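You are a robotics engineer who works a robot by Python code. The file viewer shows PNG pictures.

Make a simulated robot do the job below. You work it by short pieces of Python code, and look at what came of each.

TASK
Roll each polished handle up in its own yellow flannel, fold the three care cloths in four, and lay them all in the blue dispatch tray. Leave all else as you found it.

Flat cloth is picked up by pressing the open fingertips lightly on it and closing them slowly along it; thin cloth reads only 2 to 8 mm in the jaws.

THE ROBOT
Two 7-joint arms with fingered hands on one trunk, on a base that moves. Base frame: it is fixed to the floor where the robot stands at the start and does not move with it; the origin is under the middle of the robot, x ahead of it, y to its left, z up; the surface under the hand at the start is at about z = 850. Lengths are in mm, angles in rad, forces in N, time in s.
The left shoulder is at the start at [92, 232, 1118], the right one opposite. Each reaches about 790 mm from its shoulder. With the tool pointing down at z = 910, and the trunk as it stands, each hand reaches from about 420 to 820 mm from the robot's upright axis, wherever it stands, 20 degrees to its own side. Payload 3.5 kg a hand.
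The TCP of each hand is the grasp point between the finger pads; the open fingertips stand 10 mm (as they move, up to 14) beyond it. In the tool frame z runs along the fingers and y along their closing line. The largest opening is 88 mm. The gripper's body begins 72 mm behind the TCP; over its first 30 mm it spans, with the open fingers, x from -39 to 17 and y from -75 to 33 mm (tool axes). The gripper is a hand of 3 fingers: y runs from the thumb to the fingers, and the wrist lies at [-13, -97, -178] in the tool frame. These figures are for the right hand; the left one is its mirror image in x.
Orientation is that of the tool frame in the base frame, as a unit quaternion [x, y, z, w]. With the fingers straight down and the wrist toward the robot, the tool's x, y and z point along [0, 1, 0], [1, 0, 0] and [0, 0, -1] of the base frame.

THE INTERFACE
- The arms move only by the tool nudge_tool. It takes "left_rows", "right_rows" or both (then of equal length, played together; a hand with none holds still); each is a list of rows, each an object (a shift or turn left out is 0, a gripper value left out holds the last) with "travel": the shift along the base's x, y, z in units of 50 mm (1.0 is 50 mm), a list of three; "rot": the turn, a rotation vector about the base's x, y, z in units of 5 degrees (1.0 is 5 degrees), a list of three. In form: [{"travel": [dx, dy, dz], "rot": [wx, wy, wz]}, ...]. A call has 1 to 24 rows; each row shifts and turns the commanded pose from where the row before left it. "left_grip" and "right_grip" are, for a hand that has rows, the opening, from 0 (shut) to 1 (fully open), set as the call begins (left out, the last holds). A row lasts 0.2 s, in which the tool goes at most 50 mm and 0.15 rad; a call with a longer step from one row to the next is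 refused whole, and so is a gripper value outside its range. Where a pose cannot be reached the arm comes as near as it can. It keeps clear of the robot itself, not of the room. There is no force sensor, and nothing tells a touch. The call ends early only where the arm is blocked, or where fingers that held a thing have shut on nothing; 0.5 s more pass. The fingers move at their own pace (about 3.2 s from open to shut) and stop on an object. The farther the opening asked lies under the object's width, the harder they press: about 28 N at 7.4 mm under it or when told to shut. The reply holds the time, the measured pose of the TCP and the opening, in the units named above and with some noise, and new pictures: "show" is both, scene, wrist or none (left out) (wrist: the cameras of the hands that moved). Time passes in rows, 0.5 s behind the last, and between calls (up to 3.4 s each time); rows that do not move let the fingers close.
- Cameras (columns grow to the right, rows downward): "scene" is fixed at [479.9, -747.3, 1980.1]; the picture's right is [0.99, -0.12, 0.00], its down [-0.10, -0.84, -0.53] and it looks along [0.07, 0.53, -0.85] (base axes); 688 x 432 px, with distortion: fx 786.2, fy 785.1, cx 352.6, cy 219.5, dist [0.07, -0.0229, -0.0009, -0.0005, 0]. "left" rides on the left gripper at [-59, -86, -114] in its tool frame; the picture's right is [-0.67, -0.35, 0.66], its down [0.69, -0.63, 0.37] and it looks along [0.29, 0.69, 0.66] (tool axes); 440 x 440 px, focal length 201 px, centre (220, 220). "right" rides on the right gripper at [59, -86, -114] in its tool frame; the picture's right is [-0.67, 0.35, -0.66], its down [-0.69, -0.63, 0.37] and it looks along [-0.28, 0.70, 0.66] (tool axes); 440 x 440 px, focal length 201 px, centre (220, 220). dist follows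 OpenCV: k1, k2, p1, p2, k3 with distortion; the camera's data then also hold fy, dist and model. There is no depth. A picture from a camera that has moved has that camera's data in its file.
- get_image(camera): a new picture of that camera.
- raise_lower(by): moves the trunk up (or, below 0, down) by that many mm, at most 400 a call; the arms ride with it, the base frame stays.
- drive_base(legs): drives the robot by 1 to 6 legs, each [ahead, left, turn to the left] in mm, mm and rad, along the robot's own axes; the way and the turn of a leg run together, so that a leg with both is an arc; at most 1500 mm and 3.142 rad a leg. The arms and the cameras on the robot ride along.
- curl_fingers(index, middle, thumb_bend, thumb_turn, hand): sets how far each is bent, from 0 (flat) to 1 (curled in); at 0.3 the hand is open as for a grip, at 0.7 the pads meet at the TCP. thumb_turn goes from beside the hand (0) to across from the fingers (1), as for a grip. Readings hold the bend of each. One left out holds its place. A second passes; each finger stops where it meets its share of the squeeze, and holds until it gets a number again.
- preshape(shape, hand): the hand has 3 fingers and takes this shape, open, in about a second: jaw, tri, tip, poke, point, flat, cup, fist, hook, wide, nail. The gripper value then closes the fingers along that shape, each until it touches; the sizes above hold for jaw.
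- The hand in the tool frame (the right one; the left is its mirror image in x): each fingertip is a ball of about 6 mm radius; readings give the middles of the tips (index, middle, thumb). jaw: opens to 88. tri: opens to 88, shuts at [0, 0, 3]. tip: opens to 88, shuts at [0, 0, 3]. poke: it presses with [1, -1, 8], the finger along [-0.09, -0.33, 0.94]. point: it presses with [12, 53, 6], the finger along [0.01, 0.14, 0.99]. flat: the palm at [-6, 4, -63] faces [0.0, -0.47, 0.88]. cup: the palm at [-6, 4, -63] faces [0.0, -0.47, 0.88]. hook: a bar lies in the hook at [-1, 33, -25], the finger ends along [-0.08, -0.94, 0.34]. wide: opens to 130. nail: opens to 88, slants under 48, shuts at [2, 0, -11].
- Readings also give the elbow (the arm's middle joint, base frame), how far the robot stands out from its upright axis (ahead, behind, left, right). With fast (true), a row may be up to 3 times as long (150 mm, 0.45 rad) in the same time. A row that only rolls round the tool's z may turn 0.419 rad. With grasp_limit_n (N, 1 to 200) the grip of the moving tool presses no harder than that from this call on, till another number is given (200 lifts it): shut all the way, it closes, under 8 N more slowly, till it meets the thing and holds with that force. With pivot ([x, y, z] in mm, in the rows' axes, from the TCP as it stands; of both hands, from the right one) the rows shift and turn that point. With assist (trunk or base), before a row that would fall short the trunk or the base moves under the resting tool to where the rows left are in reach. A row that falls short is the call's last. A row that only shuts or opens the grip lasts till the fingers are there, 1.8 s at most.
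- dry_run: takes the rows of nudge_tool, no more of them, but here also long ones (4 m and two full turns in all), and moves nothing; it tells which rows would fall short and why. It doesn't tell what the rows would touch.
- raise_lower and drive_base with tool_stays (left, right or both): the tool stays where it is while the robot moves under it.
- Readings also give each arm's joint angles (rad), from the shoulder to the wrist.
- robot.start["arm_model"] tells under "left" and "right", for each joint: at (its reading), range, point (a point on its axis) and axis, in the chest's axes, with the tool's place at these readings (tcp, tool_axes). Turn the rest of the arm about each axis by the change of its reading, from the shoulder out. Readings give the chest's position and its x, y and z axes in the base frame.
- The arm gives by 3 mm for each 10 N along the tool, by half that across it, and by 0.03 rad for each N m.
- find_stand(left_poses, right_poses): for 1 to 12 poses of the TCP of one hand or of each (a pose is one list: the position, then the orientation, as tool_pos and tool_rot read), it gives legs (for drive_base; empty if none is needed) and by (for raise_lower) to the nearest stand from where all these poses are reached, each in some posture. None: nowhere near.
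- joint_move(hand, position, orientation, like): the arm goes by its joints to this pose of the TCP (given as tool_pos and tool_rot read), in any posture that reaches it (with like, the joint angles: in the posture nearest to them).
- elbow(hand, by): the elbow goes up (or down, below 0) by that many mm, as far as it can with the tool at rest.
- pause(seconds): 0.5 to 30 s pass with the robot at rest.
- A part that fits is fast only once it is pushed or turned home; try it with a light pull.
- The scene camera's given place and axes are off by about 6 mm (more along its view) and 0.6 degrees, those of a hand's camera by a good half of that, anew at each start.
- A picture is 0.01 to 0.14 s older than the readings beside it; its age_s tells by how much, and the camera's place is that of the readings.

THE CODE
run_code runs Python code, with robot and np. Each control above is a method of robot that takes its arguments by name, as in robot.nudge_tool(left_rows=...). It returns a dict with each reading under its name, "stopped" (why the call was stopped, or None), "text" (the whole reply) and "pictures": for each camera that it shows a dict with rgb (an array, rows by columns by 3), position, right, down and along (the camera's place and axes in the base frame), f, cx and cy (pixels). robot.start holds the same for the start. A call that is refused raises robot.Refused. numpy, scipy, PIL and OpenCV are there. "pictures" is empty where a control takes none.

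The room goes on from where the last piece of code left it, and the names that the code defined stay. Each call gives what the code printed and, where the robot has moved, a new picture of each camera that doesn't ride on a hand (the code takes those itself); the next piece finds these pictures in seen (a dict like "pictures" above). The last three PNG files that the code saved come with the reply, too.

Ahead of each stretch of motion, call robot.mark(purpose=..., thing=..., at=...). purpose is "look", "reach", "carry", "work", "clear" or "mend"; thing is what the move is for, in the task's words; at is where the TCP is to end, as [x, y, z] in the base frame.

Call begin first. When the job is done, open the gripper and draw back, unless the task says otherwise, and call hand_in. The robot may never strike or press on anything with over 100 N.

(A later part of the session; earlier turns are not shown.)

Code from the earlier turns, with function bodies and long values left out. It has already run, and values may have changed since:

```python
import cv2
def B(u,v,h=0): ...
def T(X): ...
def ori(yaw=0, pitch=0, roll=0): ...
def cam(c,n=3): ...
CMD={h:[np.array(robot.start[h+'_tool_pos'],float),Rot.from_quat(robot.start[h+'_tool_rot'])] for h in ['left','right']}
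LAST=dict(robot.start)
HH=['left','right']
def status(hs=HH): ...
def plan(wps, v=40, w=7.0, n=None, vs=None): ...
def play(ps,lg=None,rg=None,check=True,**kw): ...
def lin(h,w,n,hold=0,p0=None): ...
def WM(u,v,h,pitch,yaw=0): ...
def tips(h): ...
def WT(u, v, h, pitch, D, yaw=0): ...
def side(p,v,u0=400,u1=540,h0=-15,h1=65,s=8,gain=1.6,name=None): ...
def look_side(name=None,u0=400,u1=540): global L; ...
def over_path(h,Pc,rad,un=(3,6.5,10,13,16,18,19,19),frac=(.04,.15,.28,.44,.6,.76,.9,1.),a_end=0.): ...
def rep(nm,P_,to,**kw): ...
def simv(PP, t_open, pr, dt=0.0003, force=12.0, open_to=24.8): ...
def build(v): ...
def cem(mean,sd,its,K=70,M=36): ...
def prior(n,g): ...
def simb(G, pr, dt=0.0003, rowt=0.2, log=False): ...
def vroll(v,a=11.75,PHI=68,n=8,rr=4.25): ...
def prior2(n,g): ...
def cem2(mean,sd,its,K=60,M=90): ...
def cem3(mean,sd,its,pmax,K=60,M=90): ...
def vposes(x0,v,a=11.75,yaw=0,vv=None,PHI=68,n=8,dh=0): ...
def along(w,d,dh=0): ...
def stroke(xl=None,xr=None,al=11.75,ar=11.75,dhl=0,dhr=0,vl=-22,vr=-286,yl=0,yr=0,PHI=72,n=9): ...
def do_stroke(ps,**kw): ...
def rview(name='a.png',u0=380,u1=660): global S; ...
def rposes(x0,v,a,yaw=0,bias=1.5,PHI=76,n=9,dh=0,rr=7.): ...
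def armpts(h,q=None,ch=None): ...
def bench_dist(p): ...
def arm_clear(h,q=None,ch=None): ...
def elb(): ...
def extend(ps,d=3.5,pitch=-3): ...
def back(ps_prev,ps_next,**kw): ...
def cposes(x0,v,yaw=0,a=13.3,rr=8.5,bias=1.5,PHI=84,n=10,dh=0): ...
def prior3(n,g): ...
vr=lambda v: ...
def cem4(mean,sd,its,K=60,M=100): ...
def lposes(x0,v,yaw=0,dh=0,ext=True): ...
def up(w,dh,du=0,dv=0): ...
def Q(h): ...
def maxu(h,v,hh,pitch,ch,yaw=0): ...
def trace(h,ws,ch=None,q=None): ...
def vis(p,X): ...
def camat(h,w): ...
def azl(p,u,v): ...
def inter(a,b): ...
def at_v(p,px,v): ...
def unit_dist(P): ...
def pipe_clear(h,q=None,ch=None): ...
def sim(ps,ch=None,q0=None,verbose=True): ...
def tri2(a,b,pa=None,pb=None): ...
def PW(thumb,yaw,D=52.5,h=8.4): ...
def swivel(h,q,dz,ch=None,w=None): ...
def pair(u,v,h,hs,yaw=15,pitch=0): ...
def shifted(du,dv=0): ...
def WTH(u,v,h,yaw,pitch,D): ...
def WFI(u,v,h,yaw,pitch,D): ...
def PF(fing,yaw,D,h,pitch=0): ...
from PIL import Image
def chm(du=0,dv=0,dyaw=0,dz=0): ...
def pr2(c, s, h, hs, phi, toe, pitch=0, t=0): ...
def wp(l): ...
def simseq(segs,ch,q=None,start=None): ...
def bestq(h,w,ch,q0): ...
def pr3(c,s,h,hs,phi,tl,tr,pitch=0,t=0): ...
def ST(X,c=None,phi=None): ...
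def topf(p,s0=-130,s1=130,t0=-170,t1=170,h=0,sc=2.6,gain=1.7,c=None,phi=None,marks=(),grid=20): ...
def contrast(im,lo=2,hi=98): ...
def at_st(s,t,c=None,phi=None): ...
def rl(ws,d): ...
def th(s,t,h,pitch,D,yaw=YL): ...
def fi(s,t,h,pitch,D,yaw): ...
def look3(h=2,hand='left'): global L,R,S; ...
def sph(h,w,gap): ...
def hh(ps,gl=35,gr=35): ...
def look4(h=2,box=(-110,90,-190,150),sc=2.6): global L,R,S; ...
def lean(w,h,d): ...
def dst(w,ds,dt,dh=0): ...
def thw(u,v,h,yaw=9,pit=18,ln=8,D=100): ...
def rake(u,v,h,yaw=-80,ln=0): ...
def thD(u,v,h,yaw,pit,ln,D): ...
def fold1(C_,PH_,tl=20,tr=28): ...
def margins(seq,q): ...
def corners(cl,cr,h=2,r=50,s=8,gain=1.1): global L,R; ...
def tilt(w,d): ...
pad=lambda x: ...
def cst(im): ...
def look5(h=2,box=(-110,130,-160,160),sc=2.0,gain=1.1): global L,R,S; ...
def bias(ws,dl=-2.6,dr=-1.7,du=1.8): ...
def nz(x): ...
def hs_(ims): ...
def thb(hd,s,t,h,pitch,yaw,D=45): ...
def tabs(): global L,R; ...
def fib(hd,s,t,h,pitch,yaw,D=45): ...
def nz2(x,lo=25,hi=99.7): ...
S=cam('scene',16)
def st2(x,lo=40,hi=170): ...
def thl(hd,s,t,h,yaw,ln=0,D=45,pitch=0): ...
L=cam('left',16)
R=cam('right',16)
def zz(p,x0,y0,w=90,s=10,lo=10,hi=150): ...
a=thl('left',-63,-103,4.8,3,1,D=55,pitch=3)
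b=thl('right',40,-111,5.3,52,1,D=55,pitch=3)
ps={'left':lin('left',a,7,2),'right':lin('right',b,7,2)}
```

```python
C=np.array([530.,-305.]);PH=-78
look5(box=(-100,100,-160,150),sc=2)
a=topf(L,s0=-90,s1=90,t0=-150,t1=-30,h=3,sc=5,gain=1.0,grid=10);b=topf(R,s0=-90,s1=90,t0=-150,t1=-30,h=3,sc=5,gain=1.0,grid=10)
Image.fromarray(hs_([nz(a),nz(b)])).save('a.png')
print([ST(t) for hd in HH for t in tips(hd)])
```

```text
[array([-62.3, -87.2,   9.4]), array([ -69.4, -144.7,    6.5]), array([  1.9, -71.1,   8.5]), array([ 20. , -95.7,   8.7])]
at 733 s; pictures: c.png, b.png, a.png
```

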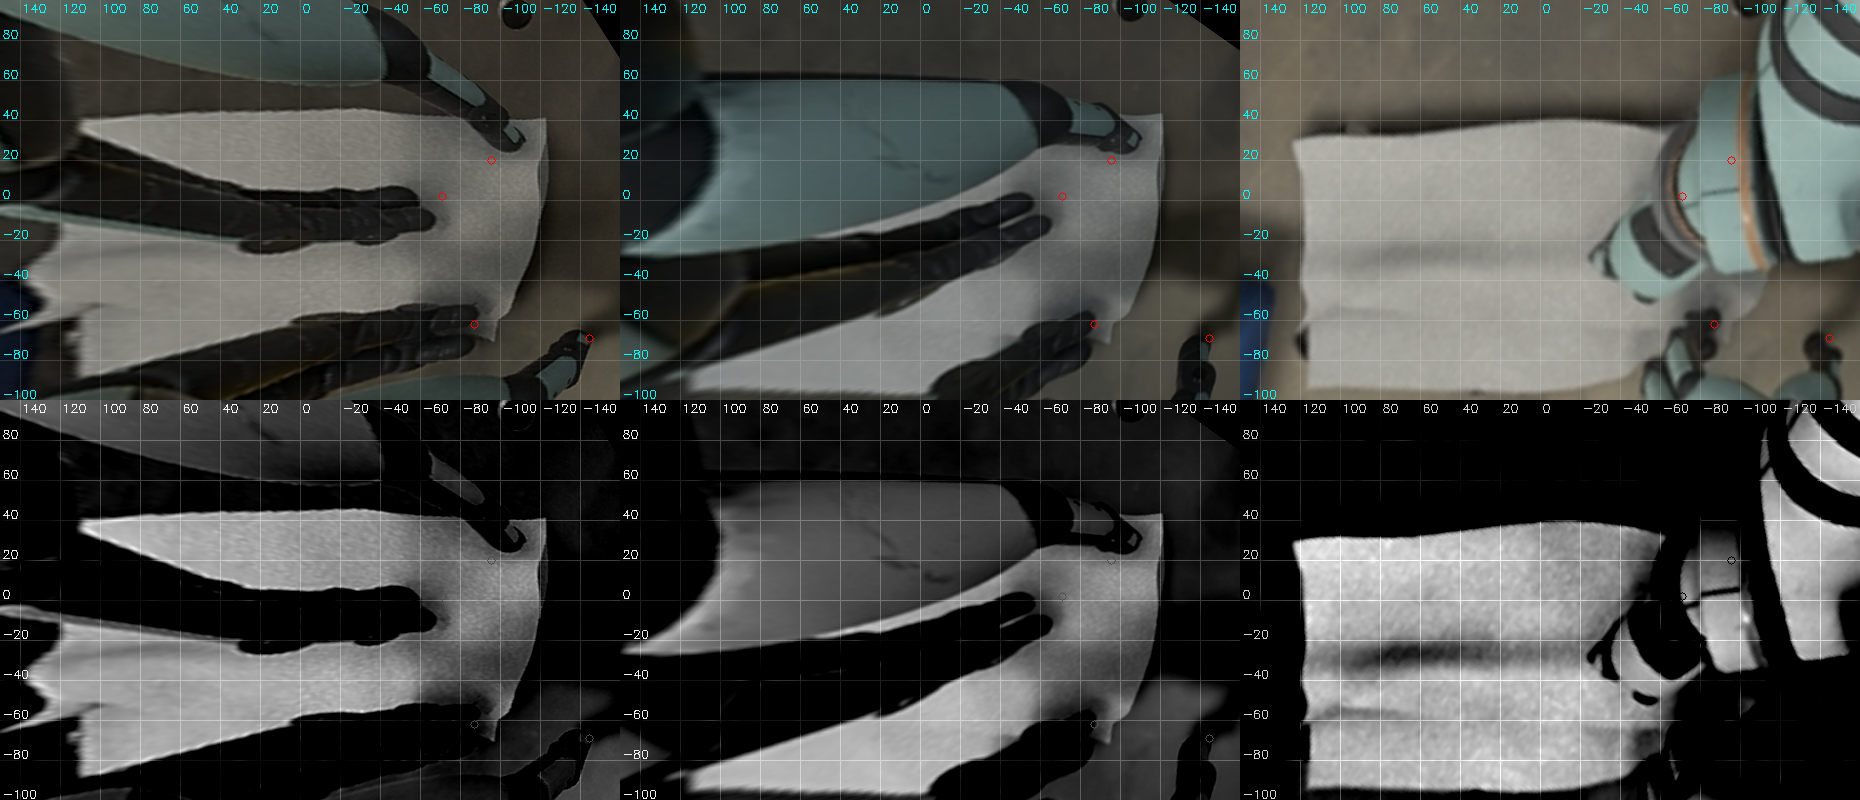

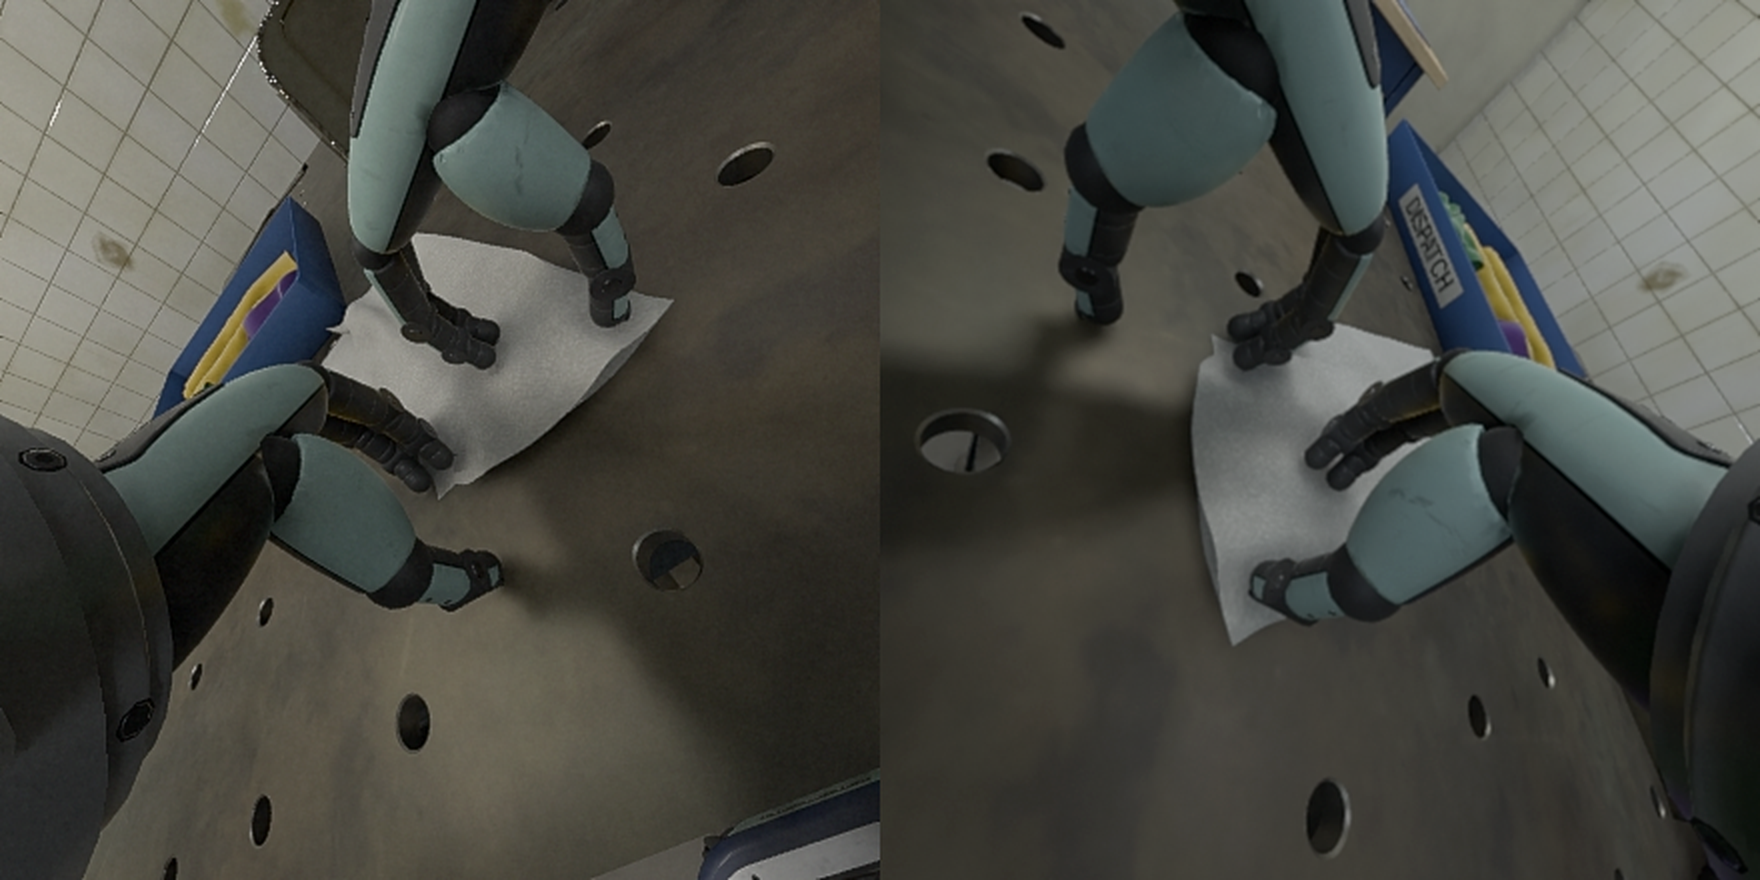

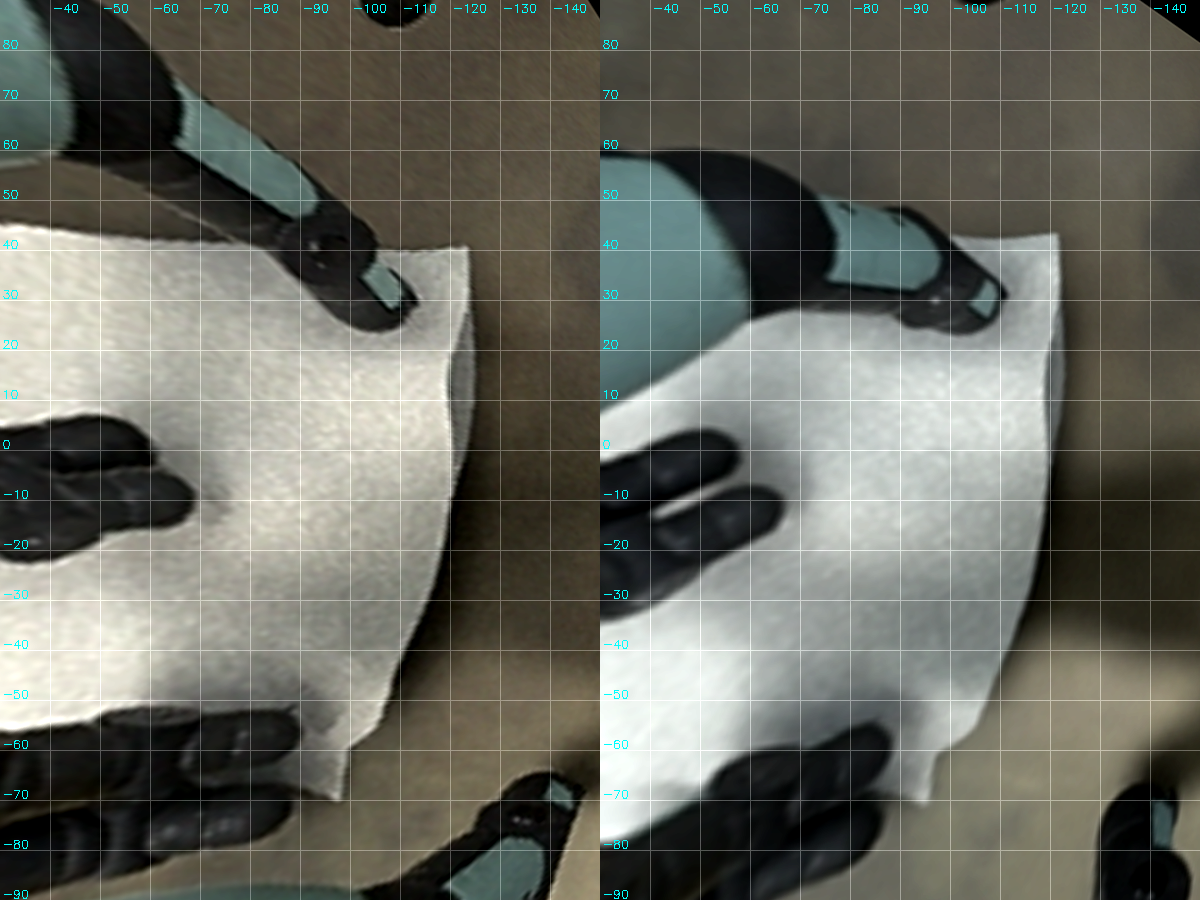

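```python
def fil(hd,s,t,h,yaw,ln=0,D=45,pitch=0):
    r=lean((0,ori(yaw,pitch)),hd,ln)[1]
    w=(B(*at_st(s,t),h)-r.apply([0,D/2,3.6]),r)
    return up(w,-2.6,2.0,-1.2) if hd=='left' else up(w,-1.7,1.8,-0.6)
a1=fil('left',-62.5,-88,5.8,3,1,D=56,pitch=-4);a2=fil('left',-82,-112,5.8,0,1,D=56,pitch=-5)
print(T(CMD['left'][0]),T(a1[0]),T(a2[0]))
b=thl('right',28.5,-108,5.0,52,1,D=55,pitch=-1);print(T(CMD['right'][0]),T(b[0]))
ps={'left':lin('left',a1,2)+lin('left',a2,5,p0=a1),'right':lin('right',b,2,5)}
print(hh(ps,42,42));sim(ps)
robot.mark(purpose='mend',thing='white care cloth (draw near-left corner out flat)',at=[float(x) for x in a2[0]])
play(ps)
status()
print([ST(t) for hd in HH for t in tips(hd)])
def nearend(box=(-120,70,-150,-10)):
    look5(box=(-120,80,-160,150),sc=2)
    k=dict(s0=box[0],s1=box[1],t0=box[2],t1=box[3],h=3,sc=4.6,gain=1.0,grid=10,marks=[ST(t)[:2] for hd in HH for t in tips(hd)])
    Image.fromarray(hs_([nz(topf(x,**k)) for x in (L,R,S)])).save('a.png')
nearend()
```

```text
[ 406.93 -267.3     6.14] [ 405.28 -264.75    8.74] [ 377.82 -249.22    9.23]
[ 450.37 -334.69    7.54] [ 449.07 -334.26    5.32]
(np.float64(3.0), 1, 0, 0)
left 7 err 0 margin 0.37 bench 93 pipe 546 dq 0.06 q [ 0.67  0.09 -0.96  1.97  0.99 -2.5   2.14] elbow [241.  19.  70.]
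right 7 err 0 margin 0.46 bench 182 pipe 153 dq 0.07 q [ 1.41  1.14 -1.72  2.05  1.06 -0.58  0.82] elbow [ 303. -644.  330.]
left uvh [ 375.6 -247.2   12.1] err [-2.3  2.   2.9] rot err [ 0.4 -0.   0.1] gap 41.2 bend [0.52, 0.51, 0.5, 1.0] 
     tips [[401.5, -252.5, 6.9], [401.8, -237.7, 6.8], [348.9, -247.2, 11.8]] q [0.677, 0.093, -0.969, 1.995, 1.033, -2.559, 2.196]
right uvh [ 447.7 -334.1   10.3] err [-1.4  0.2  5. ] rot err [ 0.5 -0.2 -0.2] gap 42.1 bend [0.51, 0.52, 0.5, 1.0] 
     tips [[459.6, -308.6, 7.1], [470.8, -318.8, 7.1], [429.8, -356.3, 8.4]] q [1.452, 1.148, -1.765, 2.08, 1.021, -0.559, 0.878]
[array([ -85.3, -113.1,    6.9]), array([ -94.2, -165.1,   11.8]), array([ -5. , -65.2,   7.1]), array([  29.3, -108.7,    8.4])]
at 735 s; pictures: scene, c.png, b.png, a.png
```

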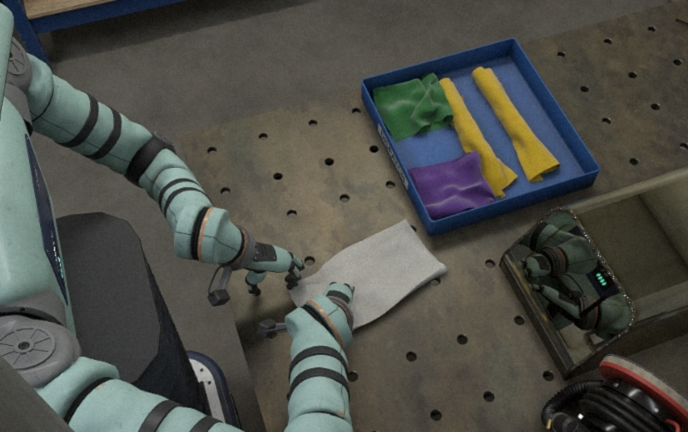

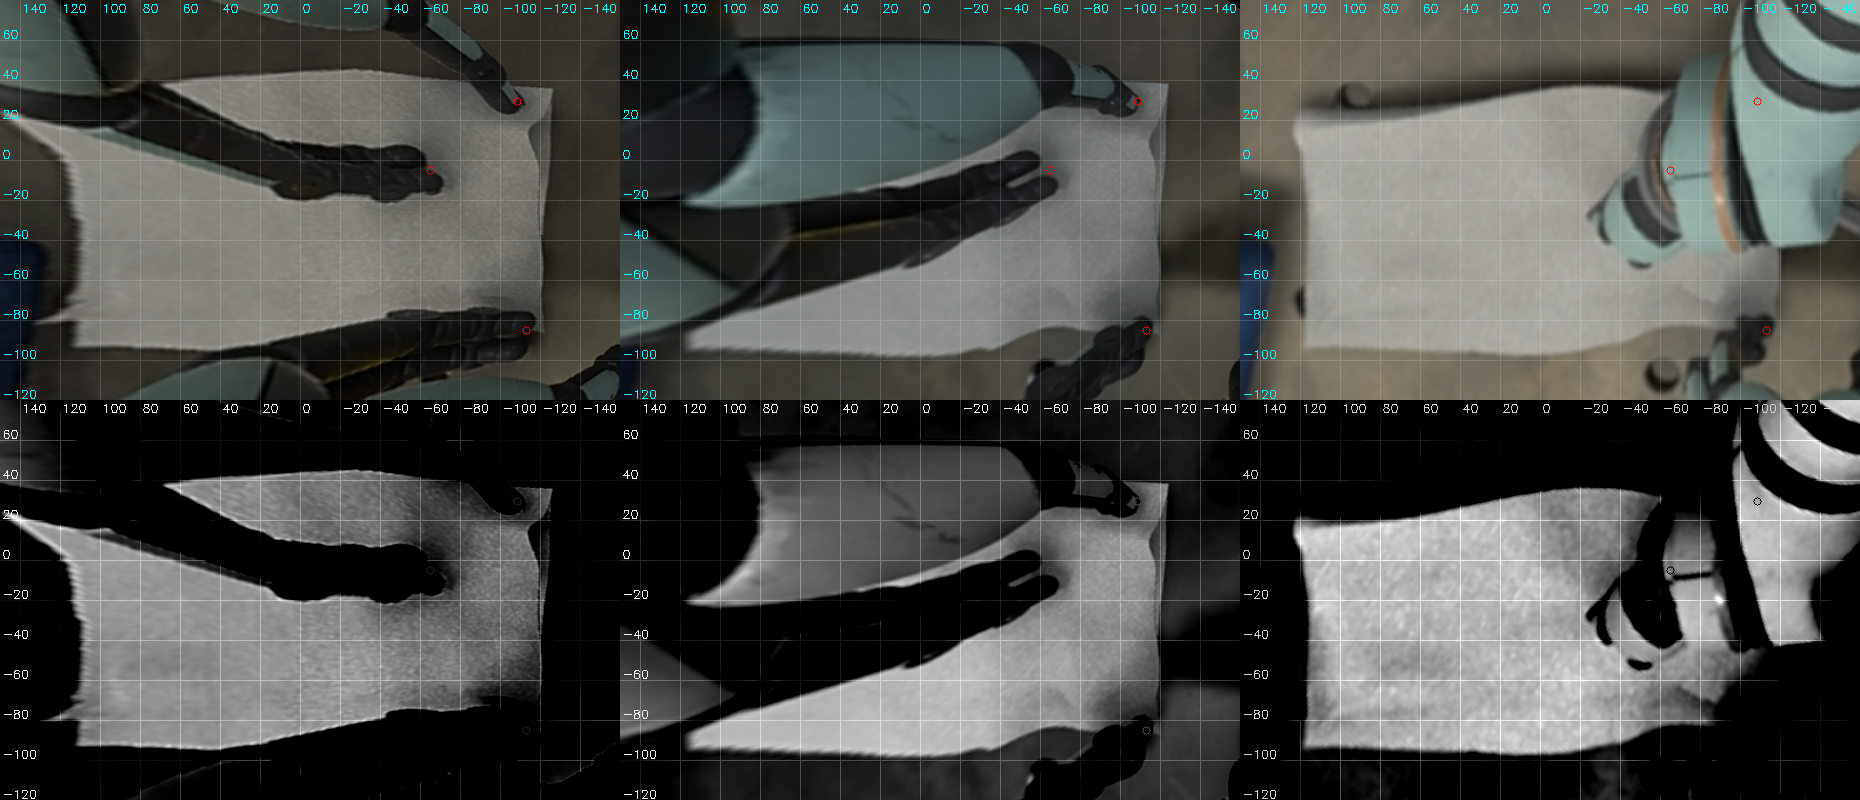

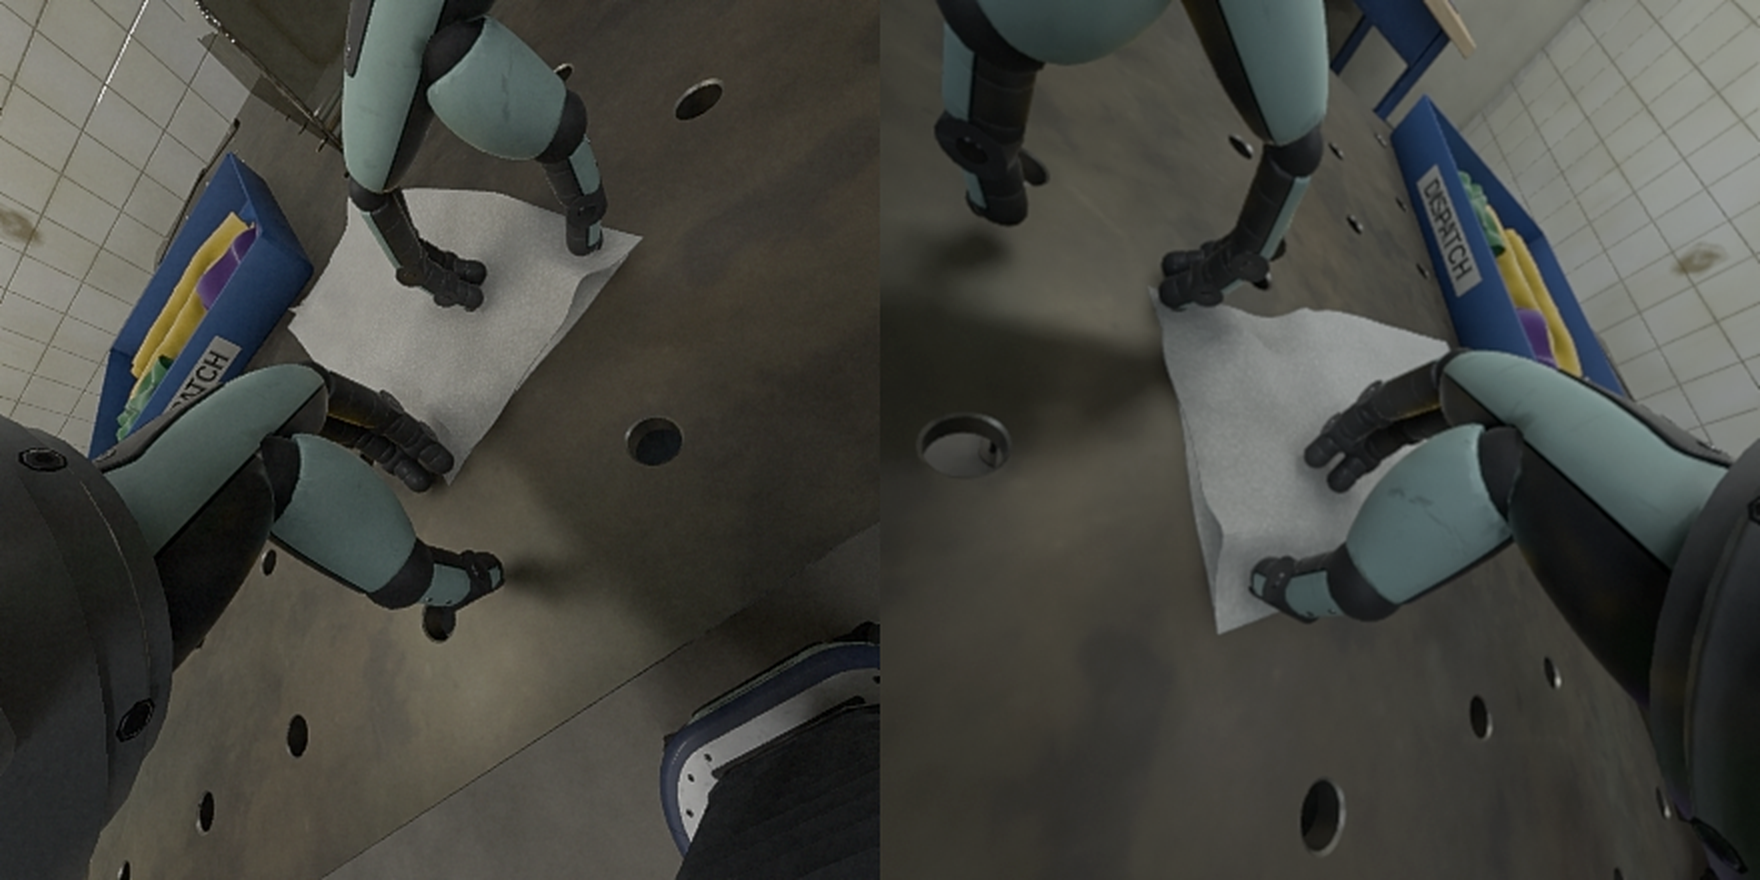

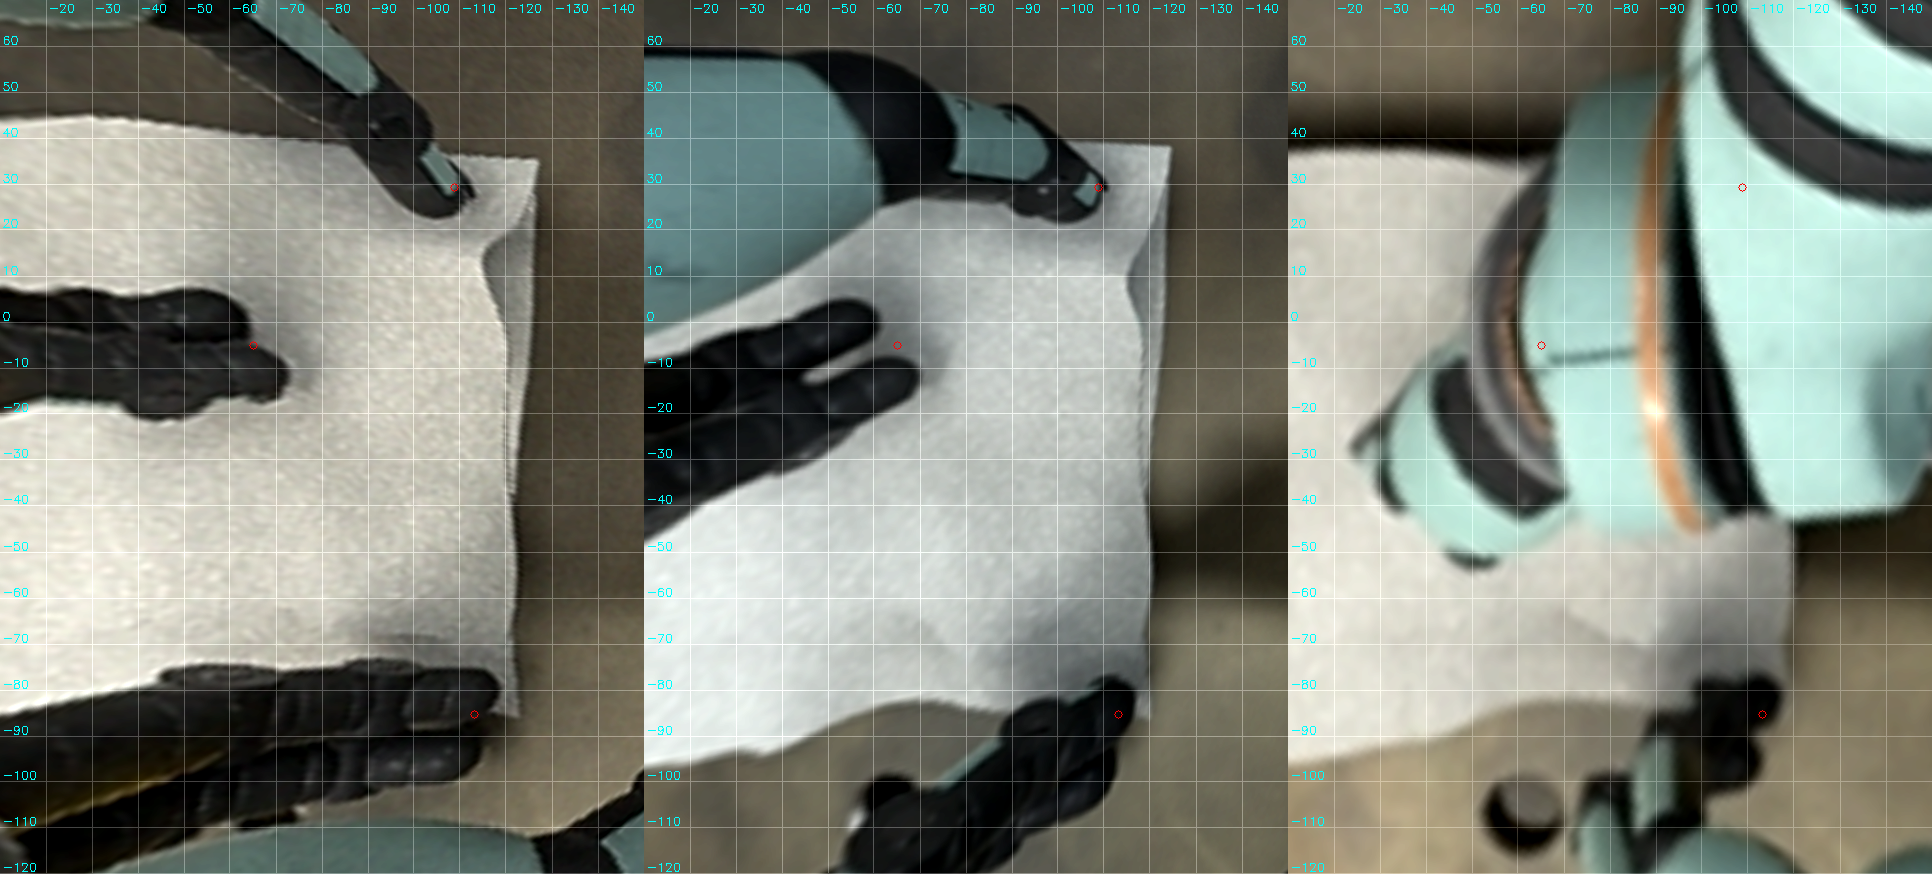

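```python
a0=tuple(CMD['left']);b0=tuple(CMD['right'])
a=thl('left',-78,-111,24,-14,2,D=50,pitch=0)
b1=thl('right',29,-109,5.5,52,1,D=55,pitch=7);b=thl('right',28,-110,5.5,36,2,D=55,pitch=7)
ps=plan({'left':[up(a0,16),a],'right':[b1,b]},v=14,w=5)
print(hh(ps,42,42));sim(ps)
robot.mark(purpose='reach',thing='white care cloth (near end corners)',at=[float(x) for x in a[0]])
play(ps,37,None)
status()
print([ST(t) for hd in HH for t in tips(hd)])
nearend()
```

```text
(np.float64(23.3), 6, 5, 5)
left 7 err 0 margin 0.27 bench 93 pipe 567 dq 0.18 q [ 0.89  0.26 -1.01  1.91  0.93 -2.02  1.8 ] elbow [299.  55. 119.]
right 7 err 0 margin 0.35 bench 174 pipe 128 dq 0.12 q [ 1.1   1.18 -1.43  2.16  0.7  -0.79  1.29] elbow [ 267. -672.  280.]
left uvh [ 429.5 -257.1   26.7] err [-2.   1.8  2.8] rot err [ 0.3 -0.3 -0.1] gap 37.1 bend [0.54, 0.53, 0.53, 1.0] 
     tips [[452.4, -269.1, 23.5], [455.0, -253.7, 23.2], [405.2, -251.4, 24.6]] q [0.887, 0.264, -1.007, 1.941, 0.946, -2.065, 1.819]
right uvh [ 450.6 -340.6   13.7] err [-1.3 -0.5  4.1] rot err [ 0.1  0.2 -0.2] gap 43.0 bend [0.51, 0.51, 0.52, 1.0] 
     tips [[469.5, -320.4, 13.8], [478.6, -332.1, 14.2], [427.7, -356.5, 7.3]] q [1.131, 1.203, -1.454, 2.194, 0.695, -0.801, 1.33]
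[array([-58.5, -65.5,  23.4]), array([ -78.4, -111. ,   24.6]), array([  9.2, -59.2,  14. ]), array([  29.1, -110.8,    7.3])]
at 737 s; pictures: scene, c.png, b.png, a.png
```

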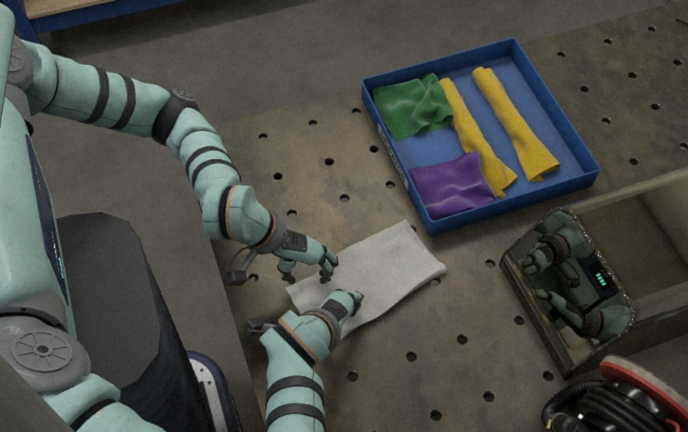

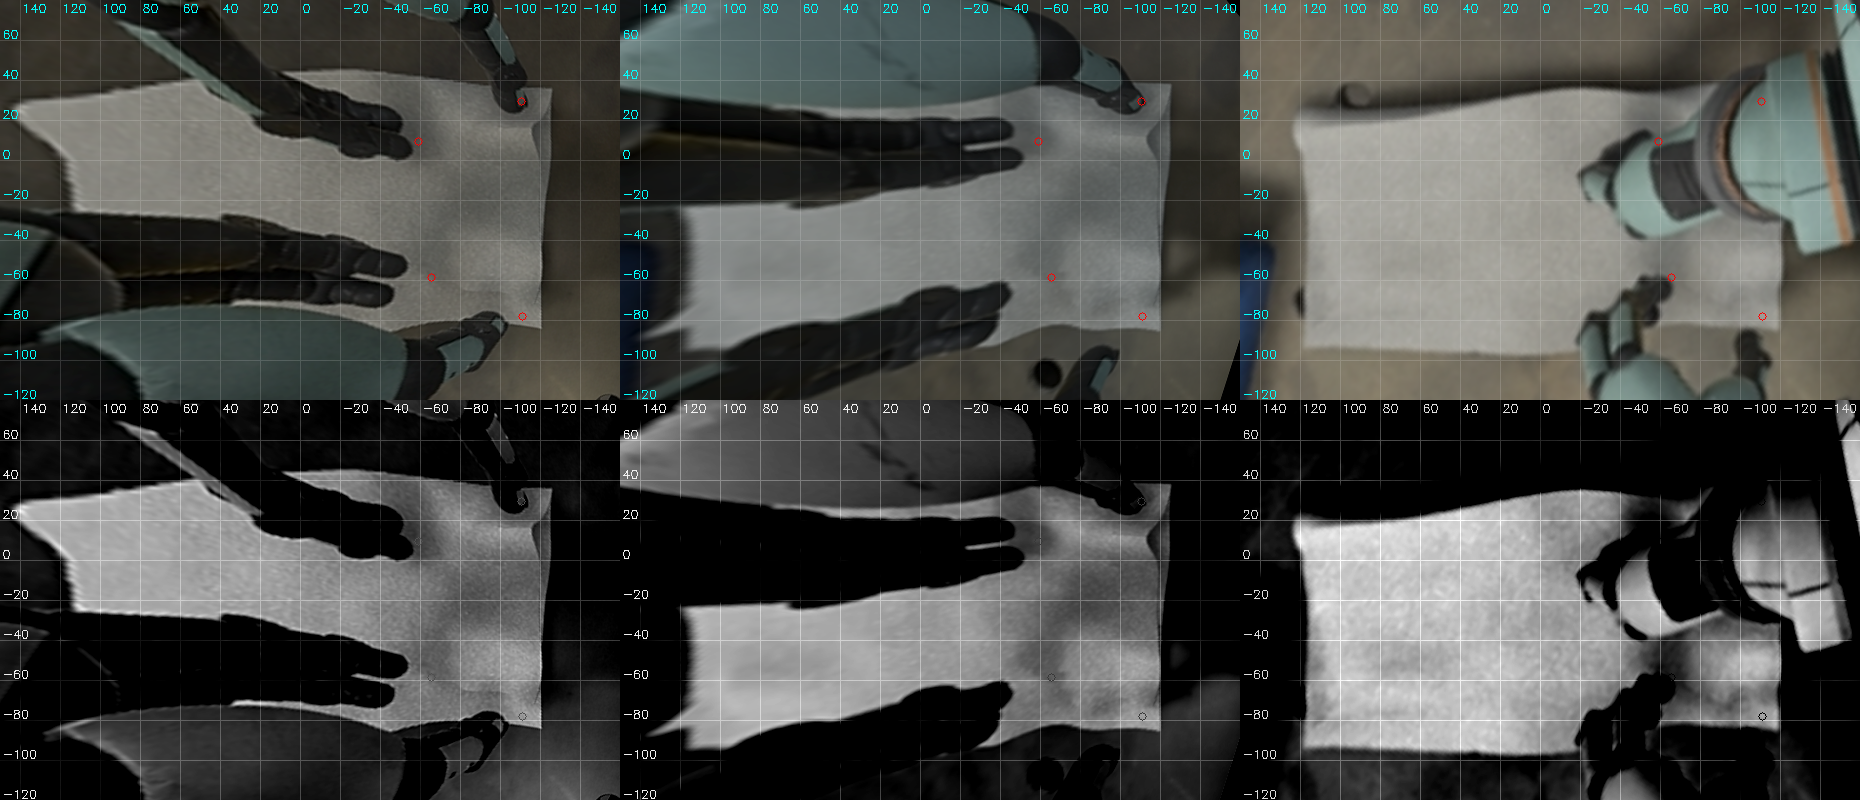

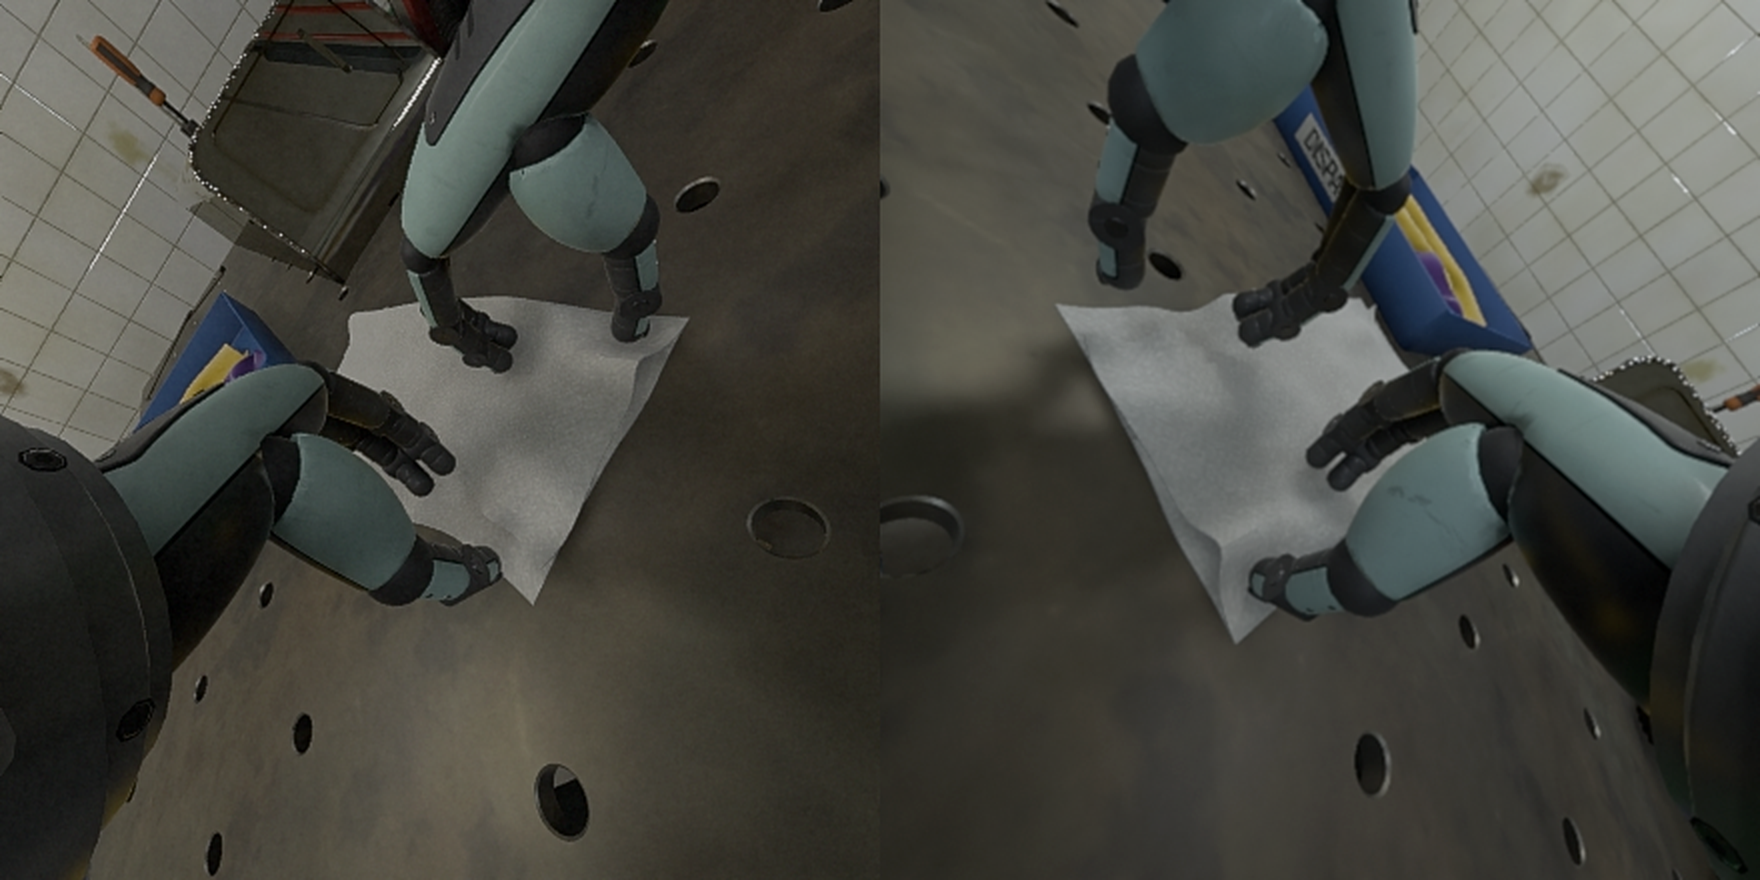

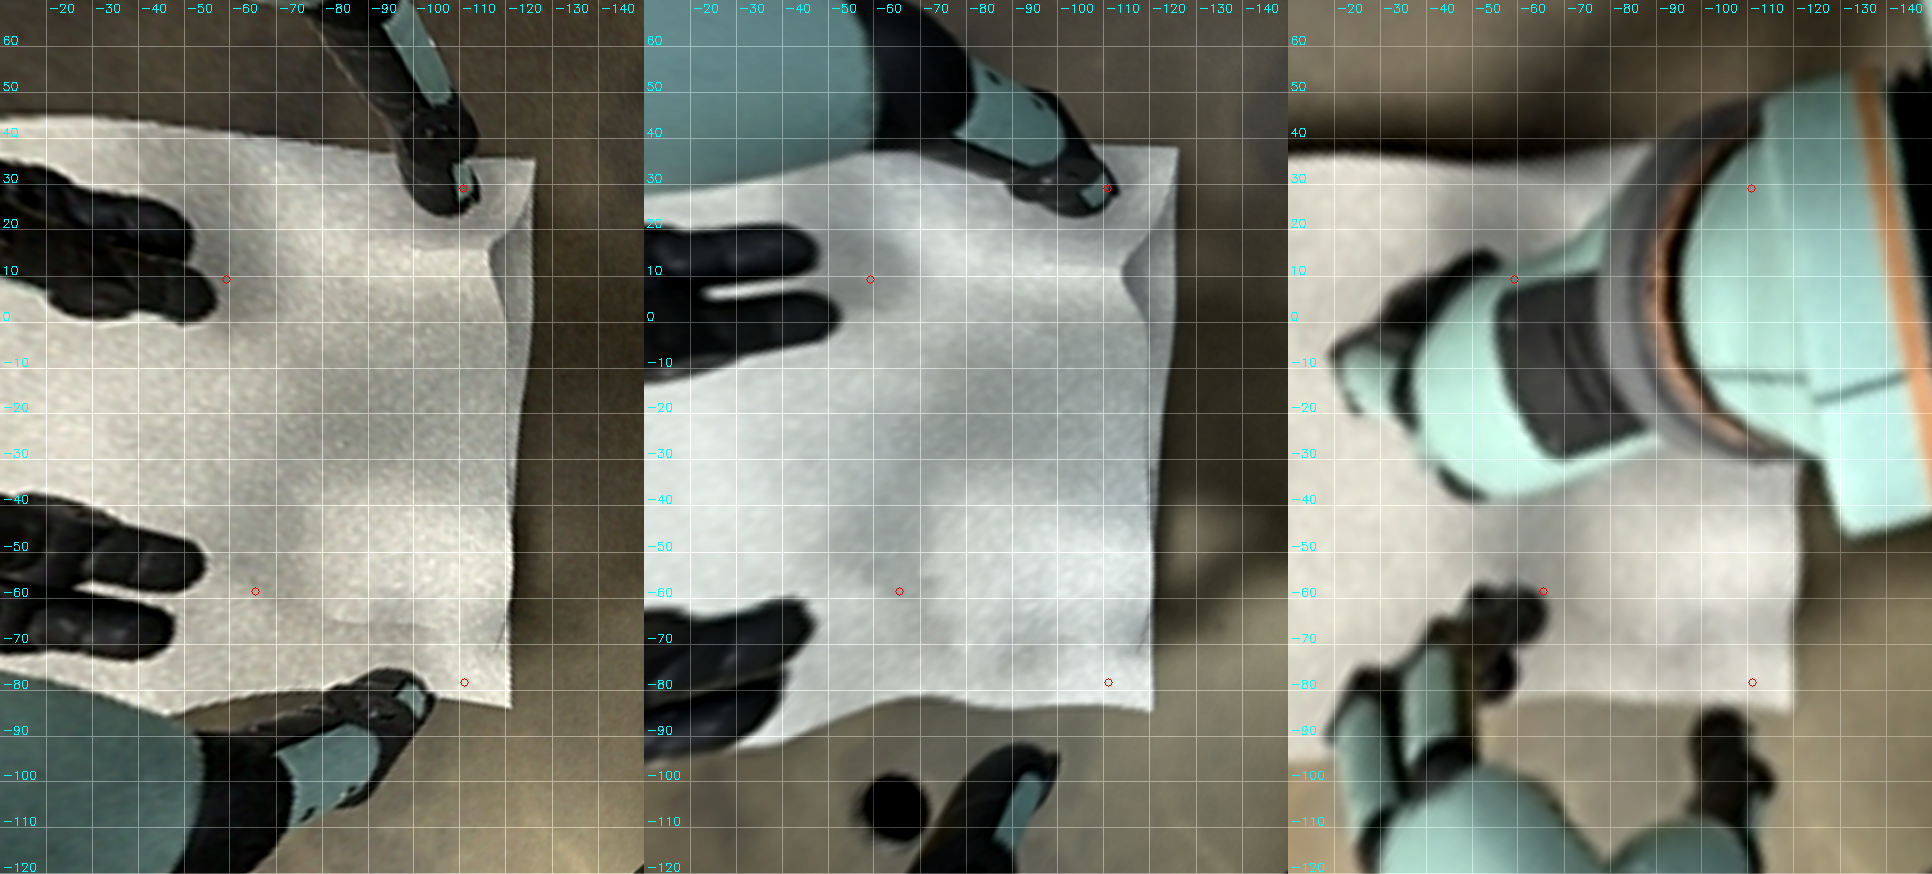

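```python
L=cam('left',24);R=cam('right',24)
k=dict(s0=-105,s1=-35,t0=-130,t1=-20,h=3,sc=8.5,gain=1.0,grid=10)
def hp(im,sig=25,g=9):
    x=im.astype(np.float32).mean(-1);m=(x>0.72*np.percentile(x,90)).astype(np.float32)
    b=cv2.GaussianBlur(x*m,(0,0),sig)/(cv2.GaussianBlur(m,(0,0),sig)+1e-3)
    y=np.clip(128+g*(cv2.GaussianBlur(x,(0,0),2.5)-b),0,255).astype(np.uint8);return np.stack([y]*3,-1)
a=topf(L,**k);b=topf(R,**k);k['grid']=1000
Image.fromarray(np.vstack([hs_([nz(a),nz(b)]),hs_([hp(topf(L,**k)),hp(topf(R,**k))])])).save('c.png')
Image.fromarray(np.hstack([zz(L,215,215,95,10,40,150),zz(R,75,130,95,10,40,150)])).save('b.png')
```

```text
at 737 s; pictures: c.png, b.png
```

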